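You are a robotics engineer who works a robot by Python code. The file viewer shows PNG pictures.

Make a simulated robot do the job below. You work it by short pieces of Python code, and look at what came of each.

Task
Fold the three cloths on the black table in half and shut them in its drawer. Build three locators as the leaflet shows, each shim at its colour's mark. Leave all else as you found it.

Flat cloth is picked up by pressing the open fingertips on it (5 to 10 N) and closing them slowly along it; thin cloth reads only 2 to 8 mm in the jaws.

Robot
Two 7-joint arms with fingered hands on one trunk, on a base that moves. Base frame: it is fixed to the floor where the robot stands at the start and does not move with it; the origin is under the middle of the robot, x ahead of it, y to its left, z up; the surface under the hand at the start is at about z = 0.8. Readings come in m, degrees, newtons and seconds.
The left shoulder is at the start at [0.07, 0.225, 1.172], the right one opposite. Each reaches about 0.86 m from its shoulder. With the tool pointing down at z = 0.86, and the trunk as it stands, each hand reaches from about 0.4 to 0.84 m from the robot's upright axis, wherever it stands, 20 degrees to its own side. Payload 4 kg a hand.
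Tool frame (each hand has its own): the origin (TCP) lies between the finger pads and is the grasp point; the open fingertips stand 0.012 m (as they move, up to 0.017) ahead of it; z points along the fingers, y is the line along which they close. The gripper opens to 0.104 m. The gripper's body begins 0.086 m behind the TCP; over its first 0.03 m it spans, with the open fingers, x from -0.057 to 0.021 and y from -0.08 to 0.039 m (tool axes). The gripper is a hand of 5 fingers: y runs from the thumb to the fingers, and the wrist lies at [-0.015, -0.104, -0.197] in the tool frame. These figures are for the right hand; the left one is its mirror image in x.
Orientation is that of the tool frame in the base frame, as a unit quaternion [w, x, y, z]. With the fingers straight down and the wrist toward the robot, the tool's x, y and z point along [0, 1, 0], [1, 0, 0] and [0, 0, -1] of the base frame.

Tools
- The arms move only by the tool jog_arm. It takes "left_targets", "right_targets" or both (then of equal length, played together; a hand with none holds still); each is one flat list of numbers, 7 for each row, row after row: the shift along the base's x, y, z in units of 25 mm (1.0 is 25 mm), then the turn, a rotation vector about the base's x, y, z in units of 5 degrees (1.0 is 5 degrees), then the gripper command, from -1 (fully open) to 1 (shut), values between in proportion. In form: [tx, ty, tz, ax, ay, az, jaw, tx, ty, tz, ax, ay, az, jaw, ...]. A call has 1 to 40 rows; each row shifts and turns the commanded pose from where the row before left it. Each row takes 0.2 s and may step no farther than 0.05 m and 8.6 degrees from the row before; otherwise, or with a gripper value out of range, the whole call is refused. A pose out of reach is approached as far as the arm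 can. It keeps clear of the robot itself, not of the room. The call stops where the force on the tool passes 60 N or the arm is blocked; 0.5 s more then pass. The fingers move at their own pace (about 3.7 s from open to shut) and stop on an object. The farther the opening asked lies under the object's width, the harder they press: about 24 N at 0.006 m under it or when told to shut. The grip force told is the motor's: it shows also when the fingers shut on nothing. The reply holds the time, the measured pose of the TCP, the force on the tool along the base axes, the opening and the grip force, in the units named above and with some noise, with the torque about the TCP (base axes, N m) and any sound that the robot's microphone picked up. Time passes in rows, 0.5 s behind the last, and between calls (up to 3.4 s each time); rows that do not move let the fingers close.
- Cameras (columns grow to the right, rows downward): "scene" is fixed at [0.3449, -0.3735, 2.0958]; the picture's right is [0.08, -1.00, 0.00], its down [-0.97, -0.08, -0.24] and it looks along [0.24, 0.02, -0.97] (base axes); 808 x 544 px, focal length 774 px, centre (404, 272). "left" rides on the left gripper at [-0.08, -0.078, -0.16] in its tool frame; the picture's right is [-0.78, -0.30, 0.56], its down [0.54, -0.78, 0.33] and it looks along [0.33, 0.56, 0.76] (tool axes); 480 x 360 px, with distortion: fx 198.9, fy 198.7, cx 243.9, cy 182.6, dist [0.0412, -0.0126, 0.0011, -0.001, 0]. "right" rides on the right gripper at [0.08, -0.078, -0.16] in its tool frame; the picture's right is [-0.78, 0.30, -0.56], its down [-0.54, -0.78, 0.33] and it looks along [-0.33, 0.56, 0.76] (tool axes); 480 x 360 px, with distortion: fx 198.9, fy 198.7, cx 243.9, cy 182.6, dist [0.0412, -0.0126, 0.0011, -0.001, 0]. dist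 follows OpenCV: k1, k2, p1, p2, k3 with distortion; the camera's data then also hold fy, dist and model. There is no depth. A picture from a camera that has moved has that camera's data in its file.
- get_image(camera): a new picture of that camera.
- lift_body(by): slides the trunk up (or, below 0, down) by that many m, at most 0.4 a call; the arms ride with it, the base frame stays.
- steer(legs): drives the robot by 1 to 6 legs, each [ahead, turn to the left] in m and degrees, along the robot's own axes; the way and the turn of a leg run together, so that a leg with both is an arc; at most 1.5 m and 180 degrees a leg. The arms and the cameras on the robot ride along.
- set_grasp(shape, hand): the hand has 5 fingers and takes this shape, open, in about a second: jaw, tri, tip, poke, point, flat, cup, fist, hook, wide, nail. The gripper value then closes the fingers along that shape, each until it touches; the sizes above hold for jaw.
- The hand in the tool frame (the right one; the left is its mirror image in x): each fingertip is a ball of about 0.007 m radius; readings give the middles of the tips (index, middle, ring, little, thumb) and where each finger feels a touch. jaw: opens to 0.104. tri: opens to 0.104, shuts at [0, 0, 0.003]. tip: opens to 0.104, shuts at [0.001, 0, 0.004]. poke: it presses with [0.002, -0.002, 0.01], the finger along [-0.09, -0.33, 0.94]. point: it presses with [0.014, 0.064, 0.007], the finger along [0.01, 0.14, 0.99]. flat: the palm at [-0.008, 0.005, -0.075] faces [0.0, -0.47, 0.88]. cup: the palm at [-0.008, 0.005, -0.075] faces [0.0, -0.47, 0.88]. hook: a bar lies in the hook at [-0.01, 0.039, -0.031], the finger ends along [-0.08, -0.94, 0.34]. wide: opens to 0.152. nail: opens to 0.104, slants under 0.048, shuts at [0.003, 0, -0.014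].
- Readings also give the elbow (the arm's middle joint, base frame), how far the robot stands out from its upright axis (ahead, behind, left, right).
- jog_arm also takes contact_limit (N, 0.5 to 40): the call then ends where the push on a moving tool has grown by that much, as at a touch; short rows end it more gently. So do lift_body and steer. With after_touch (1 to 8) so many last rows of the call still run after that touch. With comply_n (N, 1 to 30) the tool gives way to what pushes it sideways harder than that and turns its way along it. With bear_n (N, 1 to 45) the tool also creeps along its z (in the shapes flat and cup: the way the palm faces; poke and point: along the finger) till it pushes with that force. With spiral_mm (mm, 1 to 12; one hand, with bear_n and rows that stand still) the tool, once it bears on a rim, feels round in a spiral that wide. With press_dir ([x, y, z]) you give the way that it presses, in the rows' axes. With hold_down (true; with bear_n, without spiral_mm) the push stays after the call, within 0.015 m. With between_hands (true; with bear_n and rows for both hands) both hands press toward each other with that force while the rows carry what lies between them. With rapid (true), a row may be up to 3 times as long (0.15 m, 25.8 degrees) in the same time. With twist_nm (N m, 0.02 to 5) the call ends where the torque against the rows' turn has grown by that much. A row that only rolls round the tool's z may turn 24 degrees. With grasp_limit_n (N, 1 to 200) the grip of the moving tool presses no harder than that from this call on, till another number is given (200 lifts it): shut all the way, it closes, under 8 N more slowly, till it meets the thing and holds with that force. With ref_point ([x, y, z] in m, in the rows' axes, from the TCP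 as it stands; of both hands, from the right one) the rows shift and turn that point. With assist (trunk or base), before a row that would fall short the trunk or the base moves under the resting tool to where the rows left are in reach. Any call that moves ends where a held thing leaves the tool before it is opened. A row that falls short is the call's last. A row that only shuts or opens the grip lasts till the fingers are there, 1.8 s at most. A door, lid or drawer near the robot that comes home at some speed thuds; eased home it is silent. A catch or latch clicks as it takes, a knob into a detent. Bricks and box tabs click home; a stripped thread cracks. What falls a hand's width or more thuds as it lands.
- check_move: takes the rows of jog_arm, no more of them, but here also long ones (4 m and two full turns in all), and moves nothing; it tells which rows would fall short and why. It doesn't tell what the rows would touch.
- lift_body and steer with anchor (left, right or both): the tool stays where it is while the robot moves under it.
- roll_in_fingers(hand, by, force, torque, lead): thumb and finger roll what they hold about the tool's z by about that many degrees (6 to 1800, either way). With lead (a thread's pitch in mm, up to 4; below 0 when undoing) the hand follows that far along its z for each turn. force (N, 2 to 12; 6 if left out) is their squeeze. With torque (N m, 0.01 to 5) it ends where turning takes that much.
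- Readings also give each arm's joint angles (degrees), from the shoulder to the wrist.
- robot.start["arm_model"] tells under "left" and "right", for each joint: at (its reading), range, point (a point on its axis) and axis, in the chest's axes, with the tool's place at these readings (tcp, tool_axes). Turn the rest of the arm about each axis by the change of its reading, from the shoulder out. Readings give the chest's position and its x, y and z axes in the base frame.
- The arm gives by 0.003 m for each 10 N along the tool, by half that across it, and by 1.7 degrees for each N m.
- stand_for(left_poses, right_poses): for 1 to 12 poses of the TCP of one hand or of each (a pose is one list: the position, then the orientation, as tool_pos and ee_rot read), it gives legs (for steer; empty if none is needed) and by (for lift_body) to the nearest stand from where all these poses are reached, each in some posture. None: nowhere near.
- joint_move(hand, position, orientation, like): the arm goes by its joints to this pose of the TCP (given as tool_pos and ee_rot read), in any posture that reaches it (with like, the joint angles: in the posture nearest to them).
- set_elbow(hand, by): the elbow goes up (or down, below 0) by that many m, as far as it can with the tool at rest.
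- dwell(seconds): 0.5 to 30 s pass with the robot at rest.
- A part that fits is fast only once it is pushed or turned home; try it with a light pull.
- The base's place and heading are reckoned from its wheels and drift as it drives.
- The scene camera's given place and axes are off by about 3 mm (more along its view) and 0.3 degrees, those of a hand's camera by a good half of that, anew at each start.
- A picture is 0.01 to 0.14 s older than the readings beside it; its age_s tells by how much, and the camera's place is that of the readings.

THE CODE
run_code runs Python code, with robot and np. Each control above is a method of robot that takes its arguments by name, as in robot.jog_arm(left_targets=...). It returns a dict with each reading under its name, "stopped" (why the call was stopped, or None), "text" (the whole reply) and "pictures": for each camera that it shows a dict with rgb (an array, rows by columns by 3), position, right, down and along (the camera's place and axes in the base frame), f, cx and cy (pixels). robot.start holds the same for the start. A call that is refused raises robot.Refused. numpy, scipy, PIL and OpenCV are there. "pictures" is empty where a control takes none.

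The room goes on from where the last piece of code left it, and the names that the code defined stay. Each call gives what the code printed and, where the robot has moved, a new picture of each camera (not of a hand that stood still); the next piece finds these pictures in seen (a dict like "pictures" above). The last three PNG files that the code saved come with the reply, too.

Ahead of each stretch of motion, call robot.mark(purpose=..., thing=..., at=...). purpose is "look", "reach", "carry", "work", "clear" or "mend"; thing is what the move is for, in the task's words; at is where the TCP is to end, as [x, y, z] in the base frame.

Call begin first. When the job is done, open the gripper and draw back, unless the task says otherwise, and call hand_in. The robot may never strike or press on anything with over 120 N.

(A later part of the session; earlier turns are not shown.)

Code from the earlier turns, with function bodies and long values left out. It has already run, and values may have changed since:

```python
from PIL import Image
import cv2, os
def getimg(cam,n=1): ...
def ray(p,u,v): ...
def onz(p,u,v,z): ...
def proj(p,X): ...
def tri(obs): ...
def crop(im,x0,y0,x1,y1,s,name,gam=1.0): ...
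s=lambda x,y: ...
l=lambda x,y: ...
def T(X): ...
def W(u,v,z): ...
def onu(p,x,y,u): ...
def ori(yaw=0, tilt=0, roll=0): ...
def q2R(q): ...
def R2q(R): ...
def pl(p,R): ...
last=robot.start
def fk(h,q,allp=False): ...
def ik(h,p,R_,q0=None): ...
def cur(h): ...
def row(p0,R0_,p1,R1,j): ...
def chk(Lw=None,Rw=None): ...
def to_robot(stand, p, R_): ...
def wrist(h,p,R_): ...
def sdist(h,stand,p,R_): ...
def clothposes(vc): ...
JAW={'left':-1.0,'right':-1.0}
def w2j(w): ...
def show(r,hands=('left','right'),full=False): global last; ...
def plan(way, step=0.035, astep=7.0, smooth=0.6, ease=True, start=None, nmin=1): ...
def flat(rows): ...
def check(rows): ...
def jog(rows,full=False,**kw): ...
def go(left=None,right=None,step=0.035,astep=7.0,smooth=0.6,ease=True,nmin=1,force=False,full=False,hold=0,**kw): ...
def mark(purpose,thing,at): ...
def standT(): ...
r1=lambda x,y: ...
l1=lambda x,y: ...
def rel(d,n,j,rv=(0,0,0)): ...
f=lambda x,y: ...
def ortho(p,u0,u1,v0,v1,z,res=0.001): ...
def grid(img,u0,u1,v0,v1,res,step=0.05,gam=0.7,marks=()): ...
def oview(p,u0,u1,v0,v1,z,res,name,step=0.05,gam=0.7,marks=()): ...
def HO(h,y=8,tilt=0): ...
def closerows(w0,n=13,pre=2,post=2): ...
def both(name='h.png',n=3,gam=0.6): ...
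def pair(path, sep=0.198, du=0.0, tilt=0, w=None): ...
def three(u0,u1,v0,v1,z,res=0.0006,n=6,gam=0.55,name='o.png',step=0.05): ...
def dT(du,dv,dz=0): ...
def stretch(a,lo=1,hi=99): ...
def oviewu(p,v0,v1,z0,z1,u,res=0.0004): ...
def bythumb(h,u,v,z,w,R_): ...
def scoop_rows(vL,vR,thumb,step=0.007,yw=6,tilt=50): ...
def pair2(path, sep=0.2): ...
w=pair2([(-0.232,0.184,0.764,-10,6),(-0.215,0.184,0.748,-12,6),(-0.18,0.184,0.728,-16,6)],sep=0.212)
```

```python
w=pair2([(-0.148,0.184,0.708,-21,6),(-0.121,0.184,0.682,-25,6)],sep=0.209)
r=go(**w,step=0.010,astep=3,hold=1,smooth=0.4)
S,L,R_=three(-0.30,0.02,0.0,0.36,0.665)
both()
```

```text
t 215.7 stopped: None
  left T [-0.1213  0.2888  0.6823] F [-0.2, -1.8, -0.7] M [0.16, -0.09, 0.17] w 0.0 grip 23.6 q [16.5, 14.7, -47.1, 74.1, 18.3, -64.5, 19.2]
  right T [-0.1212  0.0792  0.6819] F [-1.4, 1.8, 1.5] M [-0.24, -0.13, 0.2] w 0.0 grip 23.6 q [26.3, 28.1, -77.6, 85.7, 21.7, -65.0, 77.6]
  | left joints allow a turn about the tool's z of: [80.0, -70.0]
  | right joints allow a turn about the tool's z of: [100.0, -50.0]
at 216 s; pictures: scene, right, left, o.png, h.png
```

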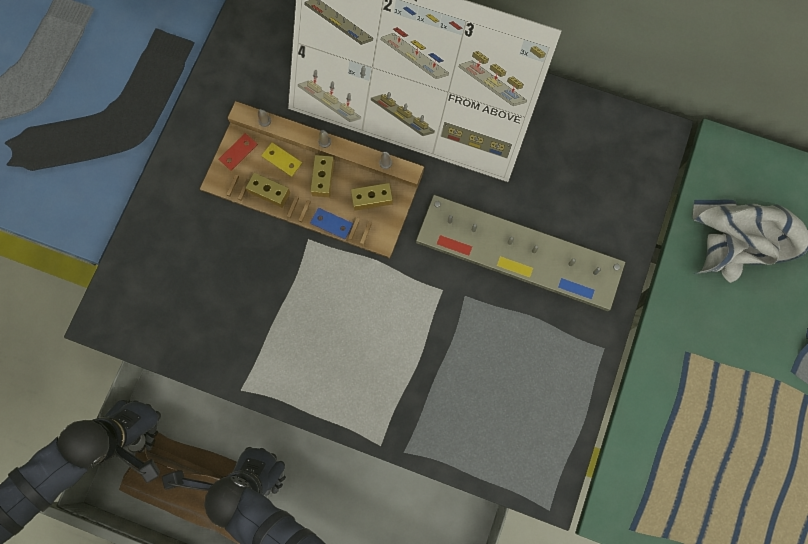

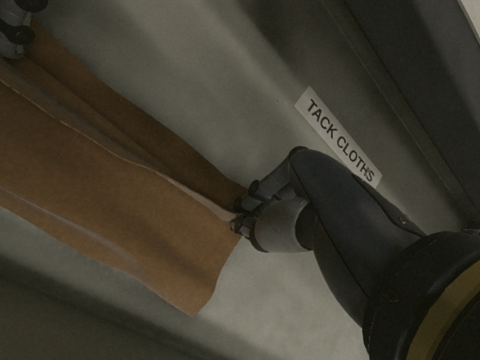

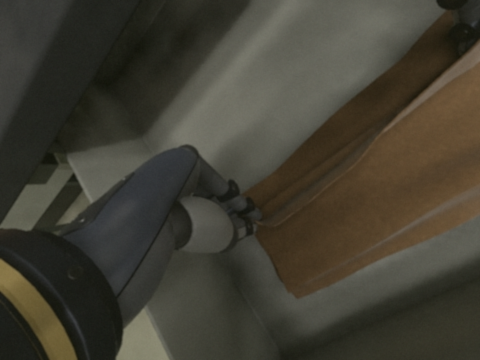

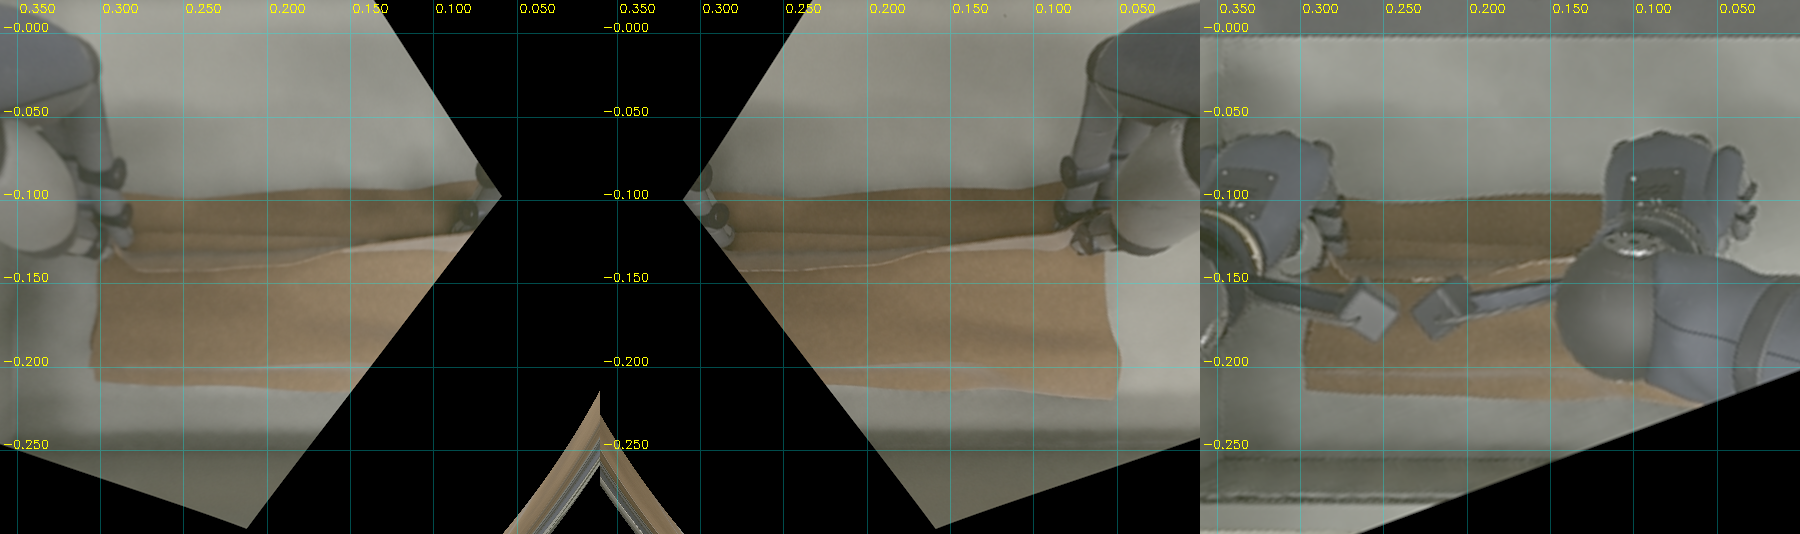

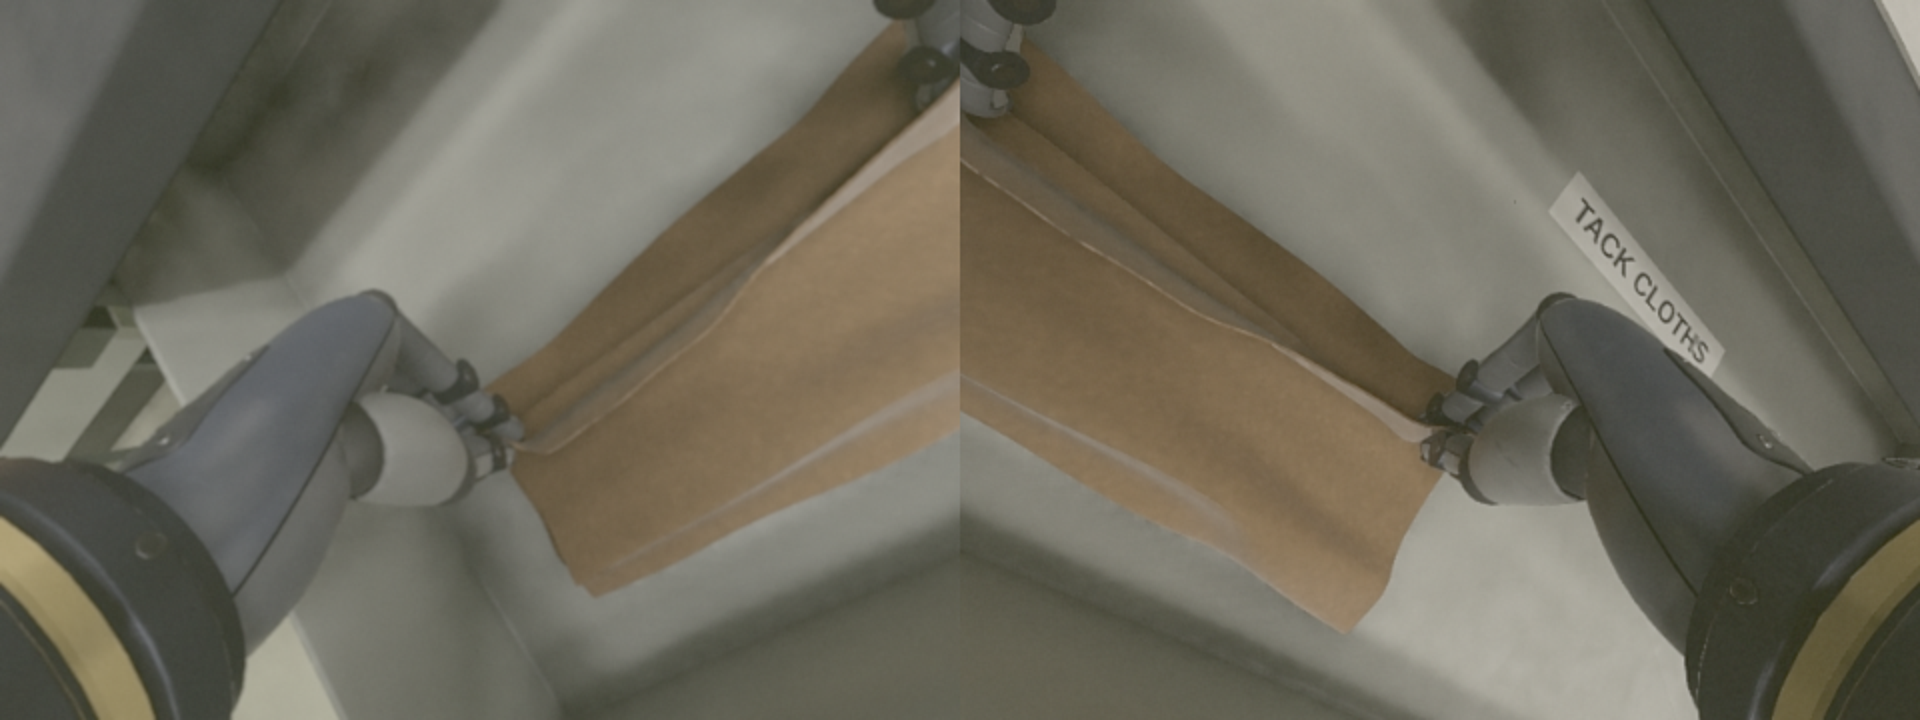

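```python
def pair3(path,sep=0.2):
    # (u, vc, z, tilt, inward yaw, width)
    return {h:[(W(p[0],p[1]+sg*sep/2,p[2]),HO(h,p[4],p[3]),p[5]) for p in path] for h,sg in (('left',1),('right',-1))}
mark('clear','brown cloth',W(-0.085,0.184,0.74))
w=pair3([(-0.112,0.184,0.684,-23,6,0.02),(-0.092,0.184,0.689,-12,6,0.03),(-0.078,0.184,0.70,0,6,0.03),(-0.085,0.184,0.735,4,6,0.03)],sep=0.209)
rows=plan(w,0.007,3,0.4,True)
print(len(rows['left']),check(rows)); print(np.round(rows['left'],2))
```

```text
16 every row is in reach
[[ 0.13 -0.04  0.02 -0.06 -0.11 -0.02  0.86]
 [ 0.21 -0.07  0.04 -0.1  -0.18 -0.03  0.63]
 [ 0.21 -0.06  0.05 -0.21 -0.53 -0.    0.57]
 [ 0.2  -0.06  0.05 -0.22 -0.54  0.    0.52]
 [ 0.2  -0.06  0.05 -0.22 -0.54  0.    0.46]
 [ 0.18 -0.05  0.07 -0.22 -0.54  0.    0.42]
 [ 0.14 -0.04  0.1  -0.22 -0.54  0.    0.42]
 [ 0.13 -0.04  0.11 -0.22 -0.54 -0.    0.42]
 [ 0.13 -0.04  0.11 -0.22 -0.54  0.    0.42]
 [ 0.09 -0.03  0.14 -0.2  -0.51  0.    0.42]
 [-0.03  0.01  0.25 -0.06 -0.14 -0.    0.42]
 [-0.05  0.01  0.27 -0.06 -0.14 -0.    0.42]
 [-0.05  0.01  0.27 -0.06 -0.14 -0.    0.42]
 [-0.05  0.01  0.27 -0.06 -0.14  0.    0.42]
 [-0.04  0.01  0.2  -0.04 -0.11  0.    0.42]
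 [-0.02  0.01  0.11 -0.02 -0.06 -0.    0.42]]
at 216 s; pictures: scene
```

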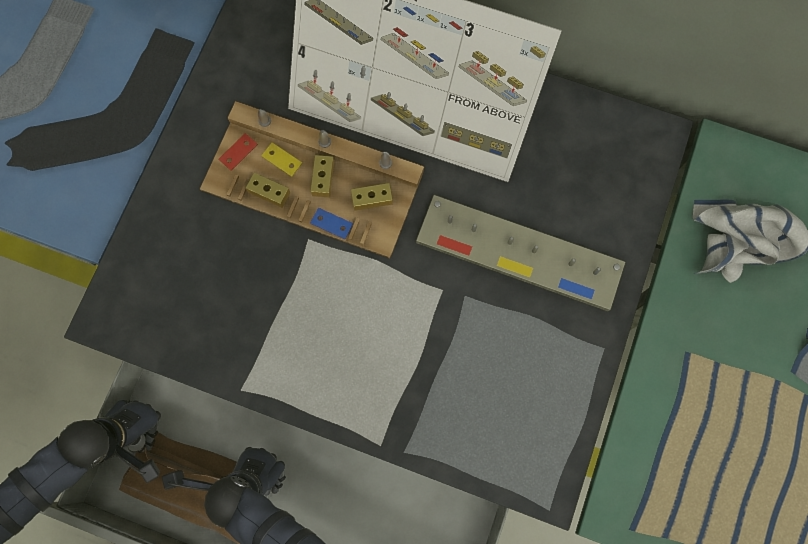

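```python
w=pair3([(-0.112,0.184,0.684,-23,6,0.028),(-0.092,0.184,0.689,-12,6,0.03),(-0.078,0.184,0.70,0,6,0.03),(-0.085,0.184,0.735,4,6,0.03)],sep=0.209)
JAW['left']=JAW['right']=w2j(0.018)
rows=plan(w,0.008,3.5,0.4,True)
for h in rows: rows[h]=[[0]*6+[w2j(0.018)]]+rows[h]
print(np.round(rows['left'][:4],2))
r=jog(rows)
S,L,R_=three(-0.30,0.02,0.0,0.36,0.665)
both()
```

```text
[[ 0.    0.    0.    0.    0.    0.    0.65]
 [ 0.15 -0.05  0.03 -0.07 -0.12 -0.02  0.57]
 [ 0.24 -0.07  0.05 -0.13 -0.27 -0.03  0.46]
 [ 0.25 -0.07  0.06 -0.25 -0.64  0.    0.45]]
t 219.7 stopped: None
  left T [-0.0847  0.289   0.7349] F [0.1, 0.1, -0.3] M [0.15, 0.05, 0.02] w 0.0281 grip 0.1 q [4.7, 21.1, -41.9, 91.2, 1.6, -43.0, 26.8]
  right T [-0.0855  0.0788  0.7348] F [-0.1, 1.7, -0.2] M [-0.28, -0.02, -0.39] w 0.0308 grip 0.0 q [21.1, 32.3, -80.4, 99.1, -15.8, -71.5, 95.7]
  | left joints allow a turn about the tool's z of: [210.0, -50.0]
  | right joints allow a turn about the tool's z of: [120.0, -350.0]
at 220 s; pictures: scene, right, left, o.png, h.png
```

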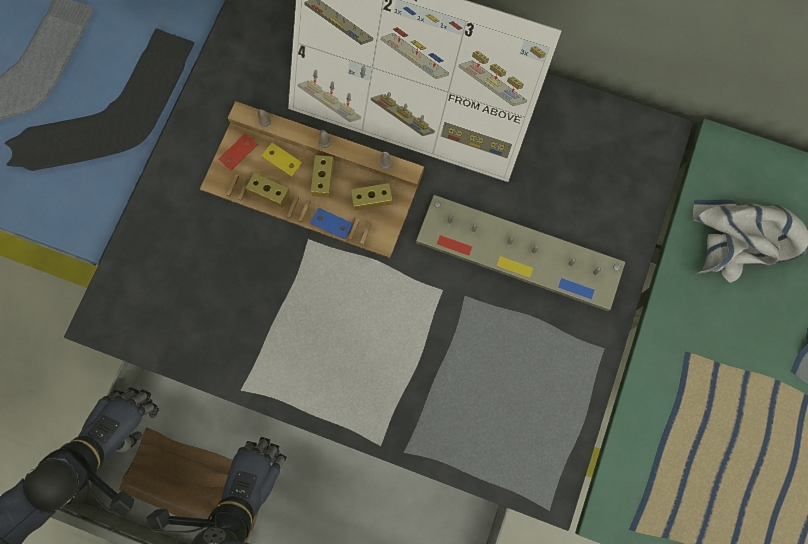

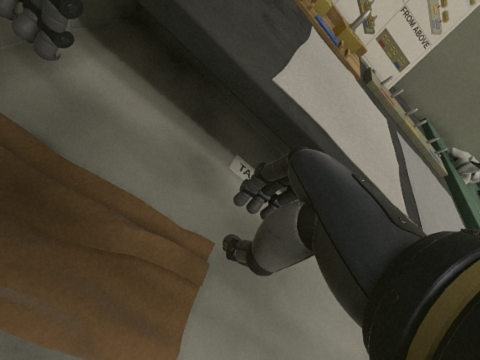

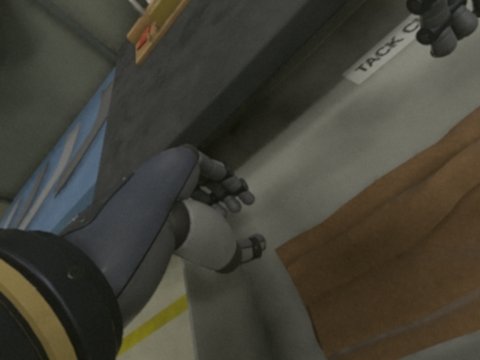

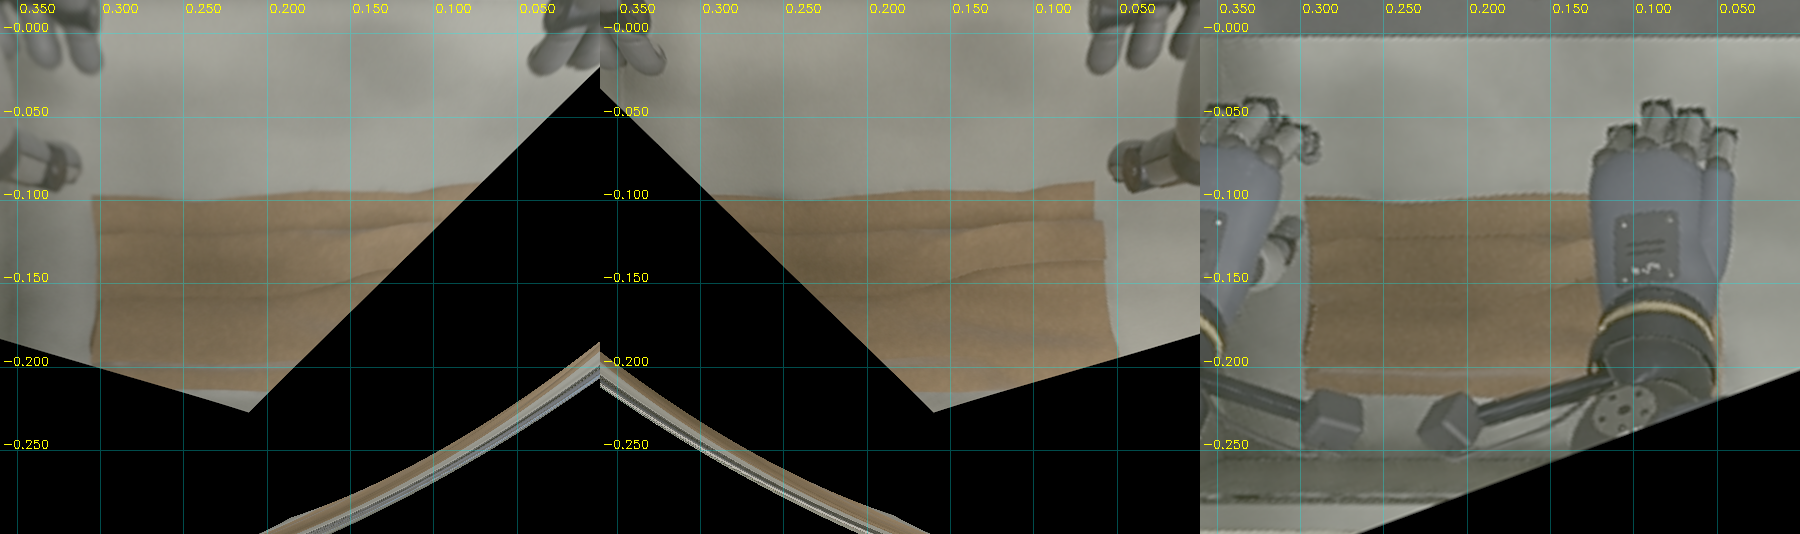

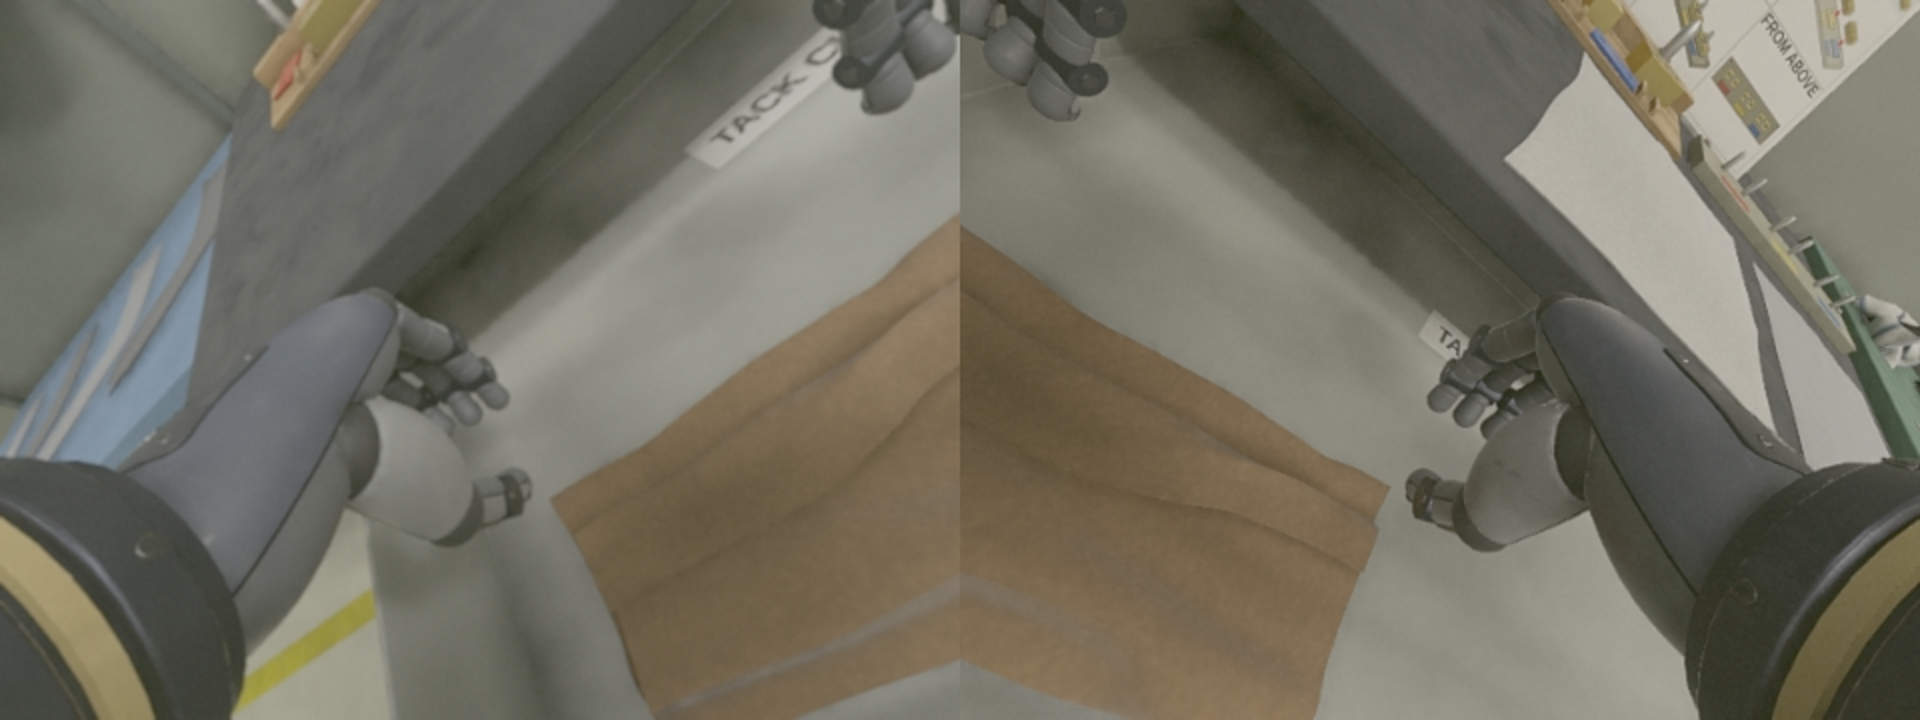

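```python
S=getimg('scene',12); L=getimg('left',12); R_=getimg('right',12)
def enh(im,x0,y0,x1,y1,s,name):
    a=im['rgb'][y0:y1,x0:x1].astype(np.float32)
    a=cv2.resize(a,None,fx=s,fy=s,interpolation=cv2.INTER_CUBIC)
    g=a.mean(2); lo,hi=np.percentile(g,1),np.percentile(g,99.5)
    a=np.clip((a-lo*0.8)/(hi-lo*0.8),0,1)*255
    Image.fromarray(a.astype(np.uint8)).save(name)
enh(R_,0,100,260,360,5,'a.png'); enh(L,240,100,480,360,5,'b.png'); enh(S,100,410,280,544,7,'c.png')
```

```text
at 220 s; pictures: a.png, b.png, c.png
```

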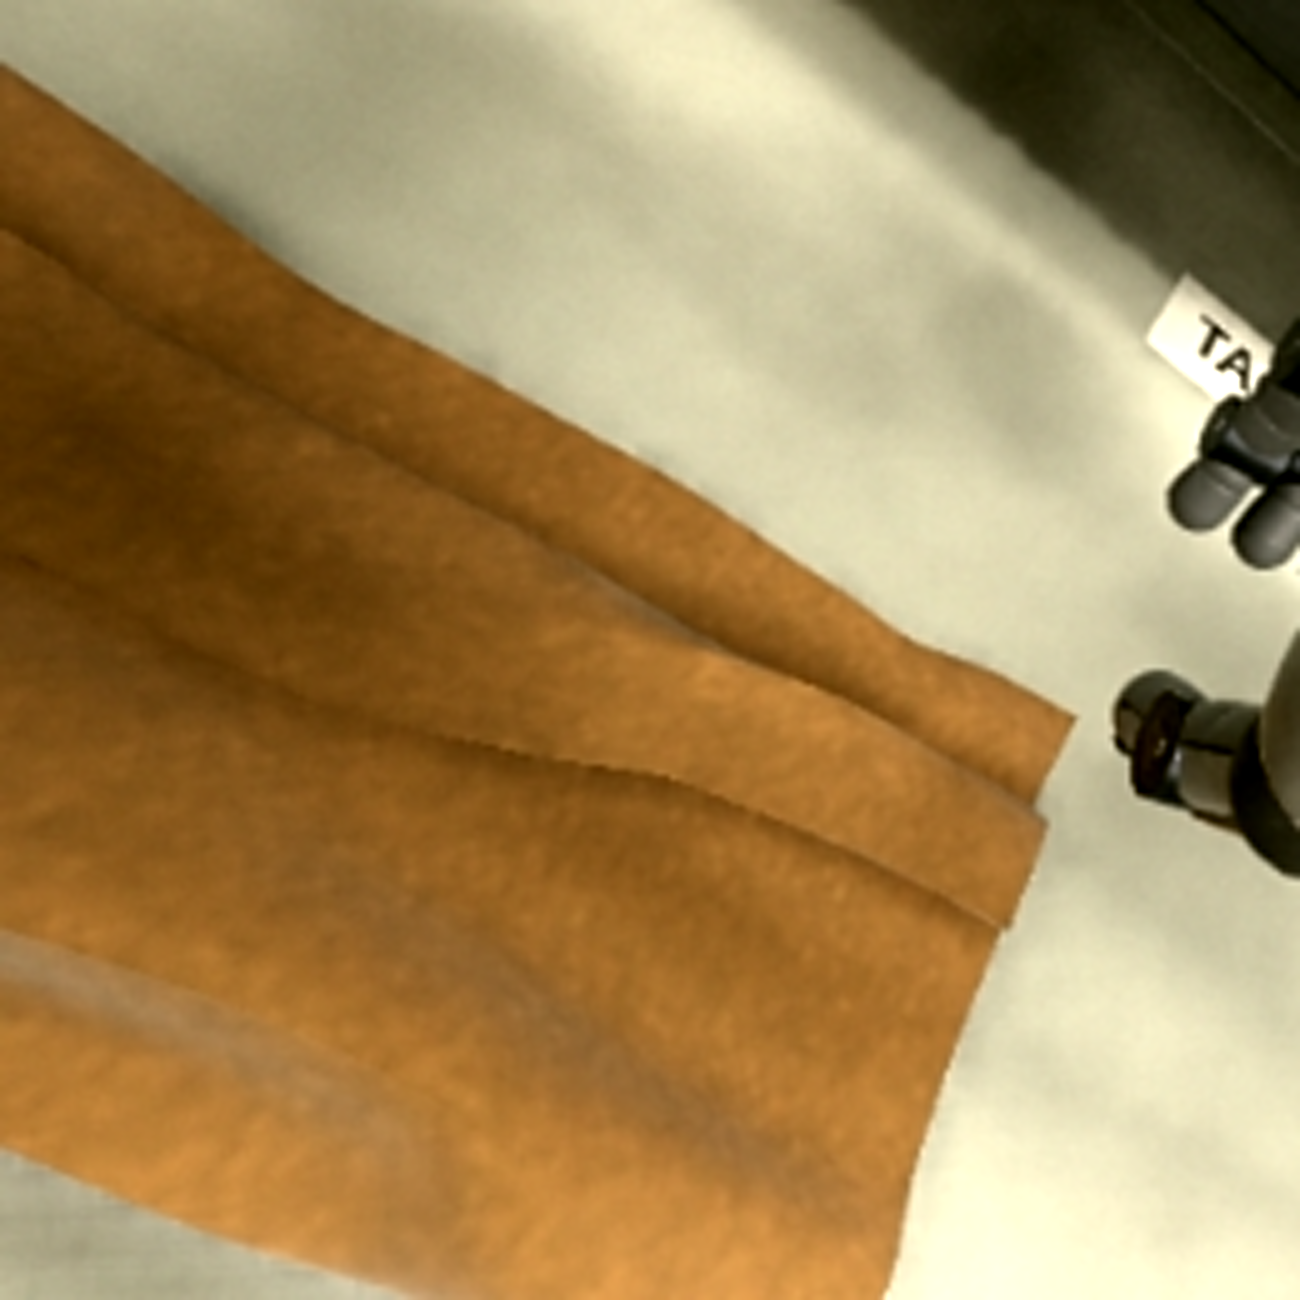

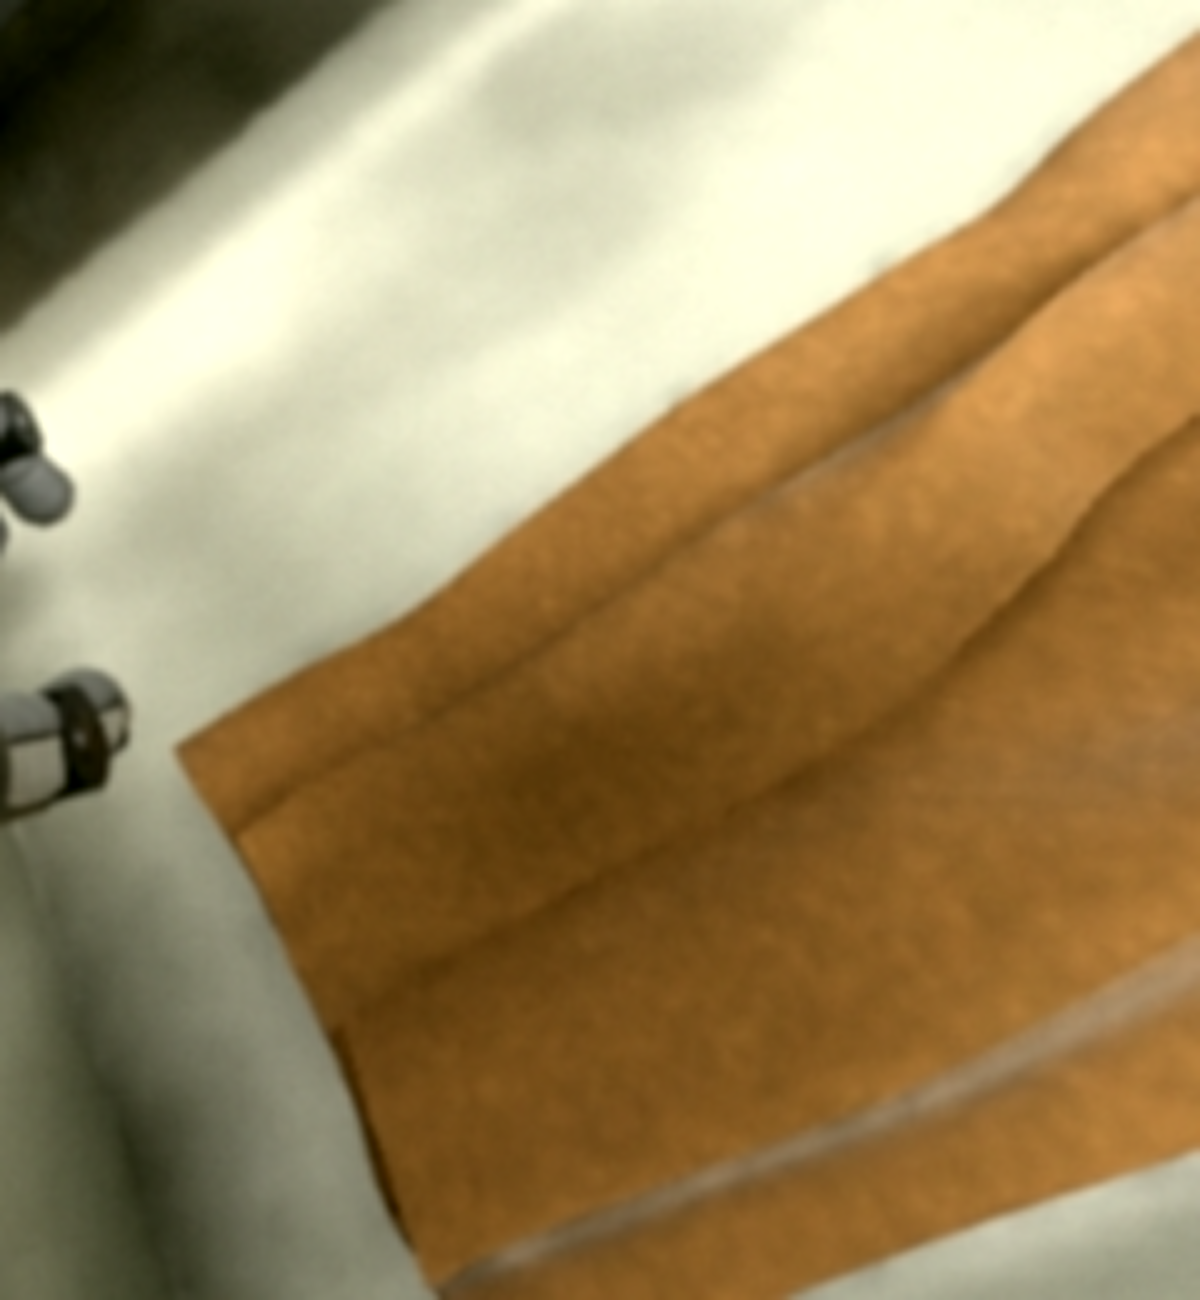

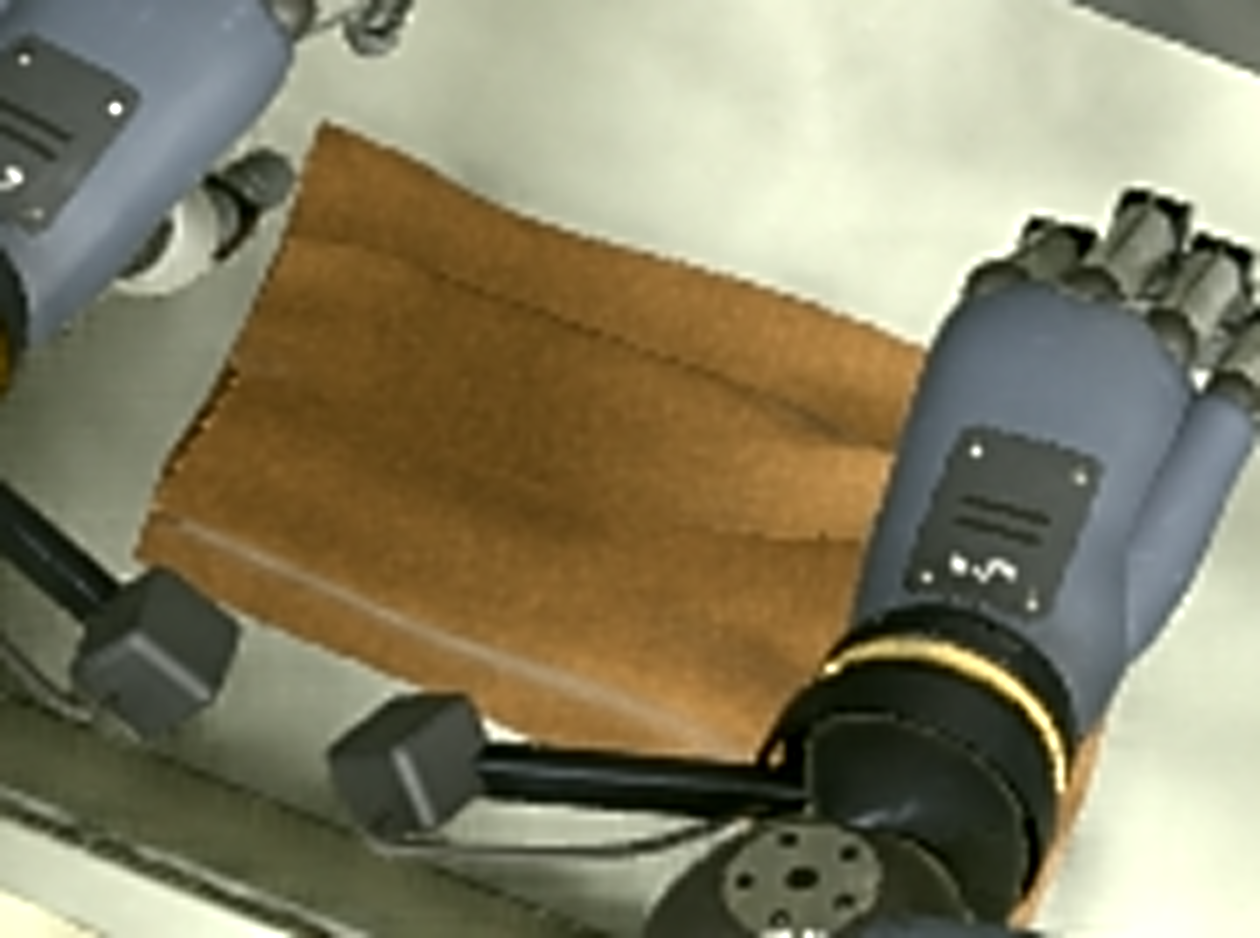

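```python
def thumb(h):
    p,R_=cur(h); return T(p+R_.apply(last[h+'_fingertips'][4]))
def tw(ptsL,ptsR,w=0.03,tilt=8,yw=8):
    return {h:[bythumb(h,u,v,z,w,HO(h,yw,tilt)) for u,v,z in pts] for h,pts in (('left',ptsL),('right',ptsR))}
mark('mend','brown cloth',W(-0.15,0.184,0.672))
r=go(**tw([(-0.165,0.285,0.705),(-0.176,0.285,0.674)],[(-0.15,0.083,0.705),(-0.157,0.083,0.674)]),step=0.015)
print(thumb('left'),thumb('right'))
rows={h:rel([0,0,-0.016],10,JAW[h]) for h in ('left','right')}
r=jog(rows,contact_limit=5)
print(thumb('left'),thumb('right'))
S=getimg('scene',4); L=getimg('left',6); R_=getimg('right',6)
enh(R_,100,130,300,330,5,'a.png'); enh(L,180,130,380,330,5,'b.png')
```

```text
t 222.0 stopped: None
  left T [-0.1552  0.2819  0.6803] F [-0.1, -0.8, 0.4] M [0.33, -0.02, 0.07] w 0.0281 grip 0.1 q [-7.4, 22.0, -39.7, 88.1, -10.5, -26.5, 31.5]
  right T [-0.1357  0.0861  0.6799] F [-1.0, 0.1, 0.7] M [-0.04, 0.05, 0.01] w 0.0308 grip 0.1 q [14.8, 26.8, -85.2, 89.0, -30.3, -69.0, 104.7]
  | left joints allow a turn about the tool's z of: [310.0, -30.0]
  | right joints allow a turn about the tool's z of: [120.0, -340.0]
[-0.1762  0.2853  0.6742] [-0.156   0.0822  0.674 ]
t 224.2 stopped: stopped in row 9 (right hand): the force on the tool changed by as much as was asked; the commanded pose now lies on the row's line, as far along as the tool got
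  left T [-0.1547  0.2816  0.6718] F [-0.5, 0.8, 0.2] M [0.12, -0.14, 0.0] w 0.0294 grip 0.2 q [-7.0, 21.1, -39.5, 85.8, -11.0, -25.1, 31.5]
  right T [-0.1353  0.0863  0.6718] F [1.9, -0.4, 2.5] M [-0.07, 0.51, -0.04] w 0.0304 grip 0.0 q [14.5, 26.0, -84.9, 86.9, -30.7, -67.7, 105.2]
  | left joints allow a turn about the tool's z of: [310.0, -30.0]
  | right joints allow a turn about the tool's z of: [120.0, -340.0]
  | stopped in row 9 (right hand): the force on the tool changed by as much as was asked; the commanded pose now lies on the row's line, as far along as the tool got
[-0.1771  0.2852  0.6662] [-0.1567  0.0829  0.6659]
at 224 s; pictures: scene, right, left, a.png, b.png
```

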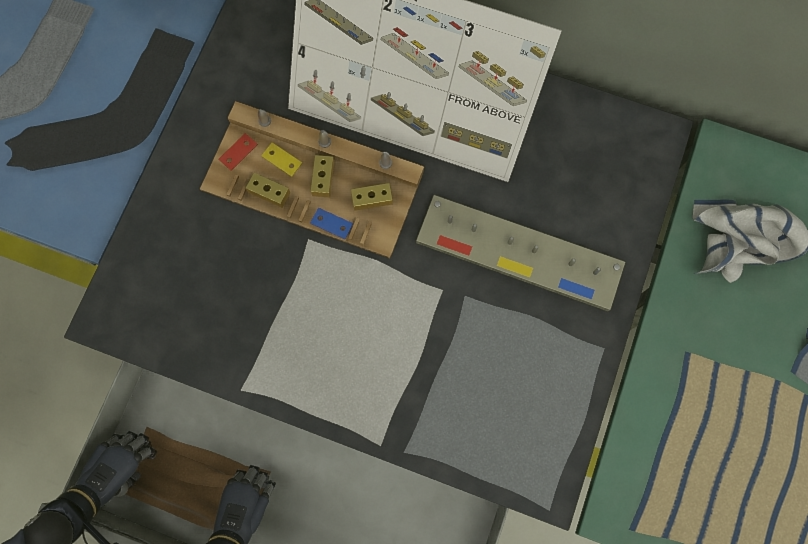

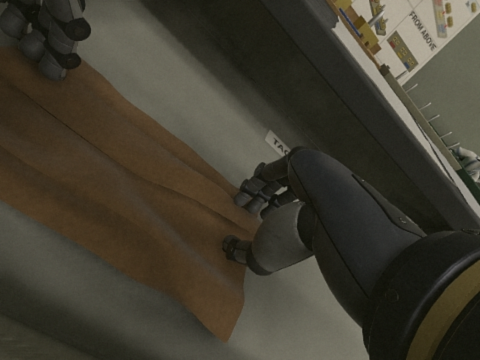

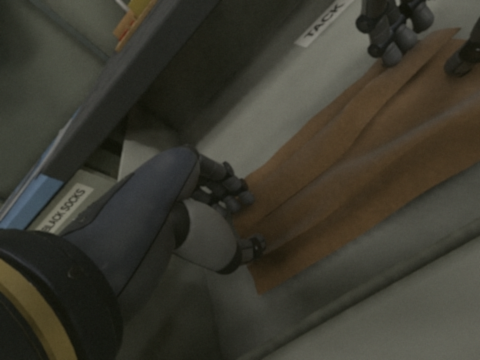

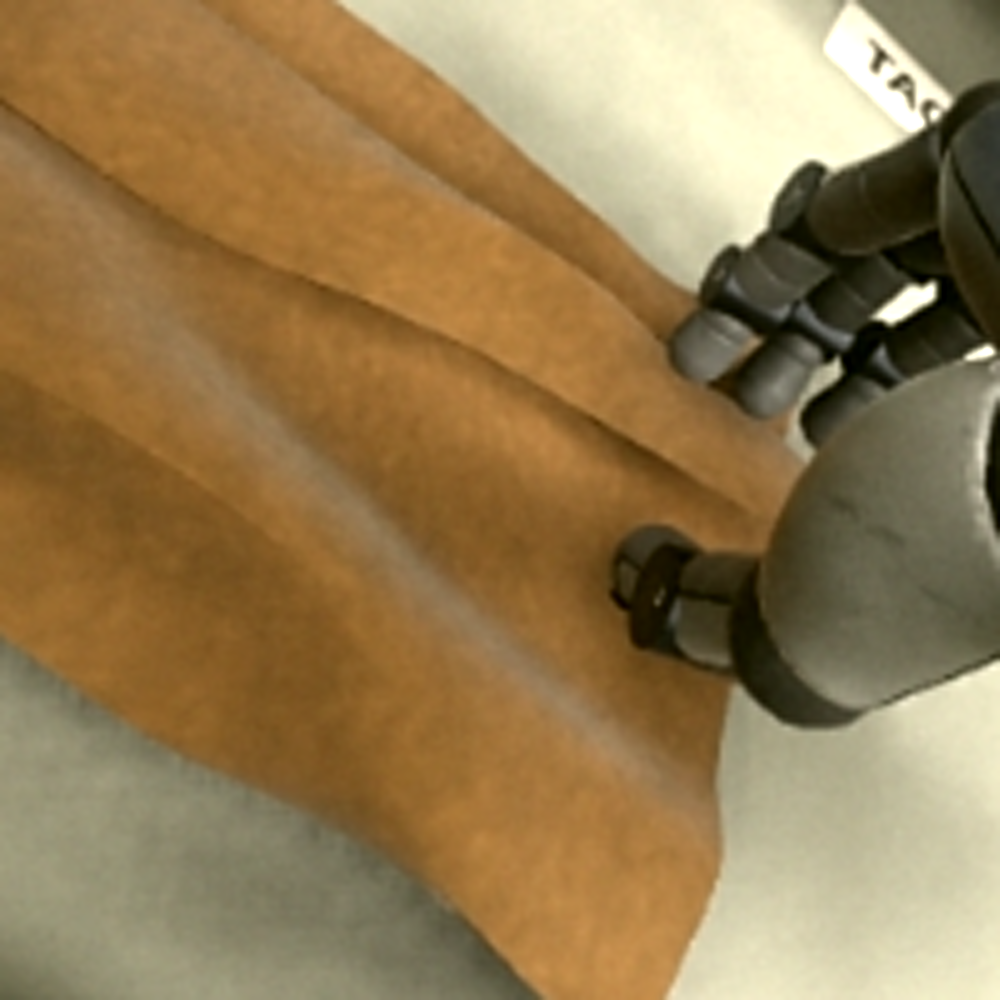

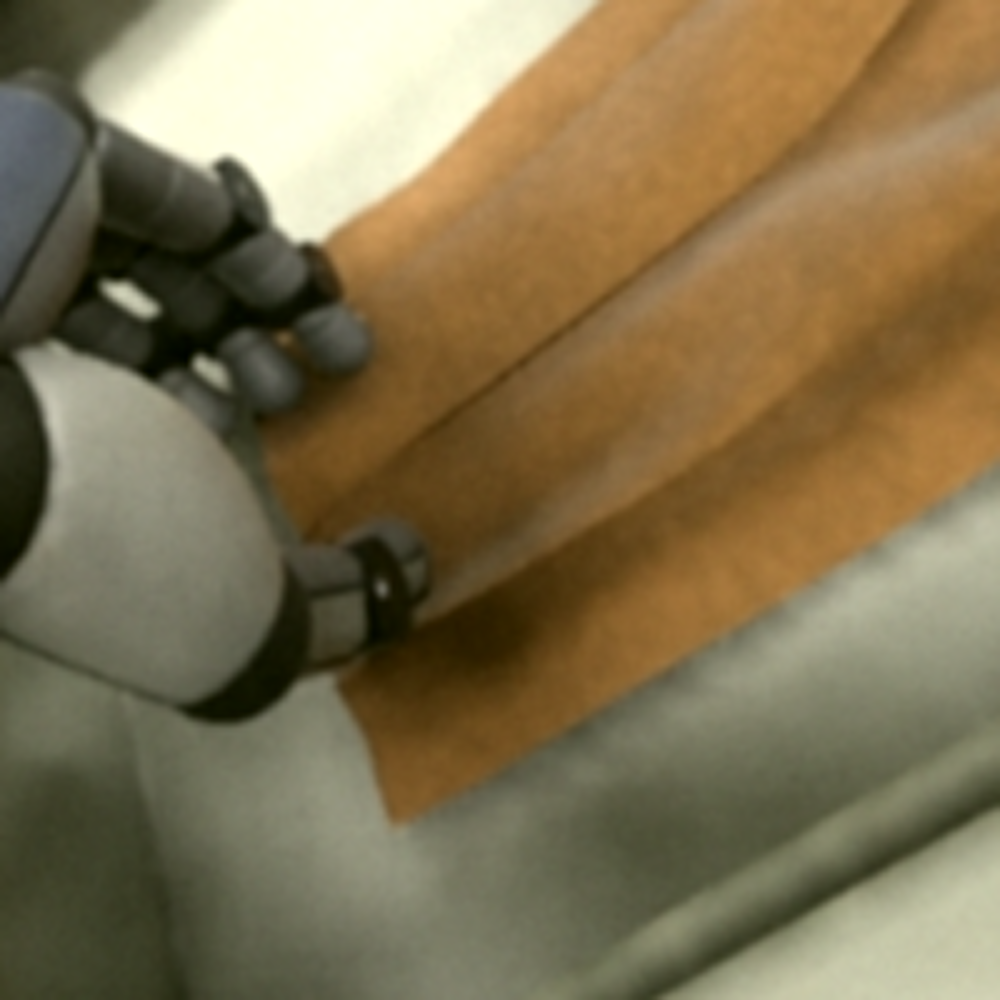

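```python
print([l for l in r['text'].split('\n') if 'touch' in l])
rows={'left':rel(dT(0.003,0,-0.0005),1,JAW['left'])+rel(dT(0.029,0,0),8,JAW['left']),'right':rel(dT(0.003,0,0.001),1,JAW['right'])+rel(dT(0.029,0,0),8,JAW['right'])}
r=jog(rows)
print([l for l in r['text'].split('\n') if 'touch' in l])
print(thumb('left'),thumb('right'))
S,L,R_=three(-0.30,0.02,0.0,0.36,0.662)
enh(R_,100,130,300,330,5,'a.png'); enh(L,180,130,380,330,5,'b.png')
```

```text
[]
t 226.5 stopped: None
  left T [-0.1233  0.2816  0.6712] F [-1.6, 0.2, 1.8] M [0.03, -0.09, 0.08] w 0.0299 grip 0.0 q [-1.8, 19.6, -41.2, 81.7, -8.0, -25.7, 30.4]
  right T [-0.1036  0.0854  0.6717] F [-0.9, 0.9, 1.6] M [-0.25, 0.17, -0.11] w 0.0313 grip 0.0 q [16.8, 26.3, -83.1, 84.8, -28.3, -64.4, 103.6]
  | left joints allow a turn about the tool's z of: [310.0, -30.0]
  | right joints allow a turn about the tool's z of: [110.0, -340.0]
[]
[-0.1457  0.2853  0.6657] [-0.125   0.082   0.6658]
at 226 s; pictures: scene, right, left, o.png, a.png, b.png
```

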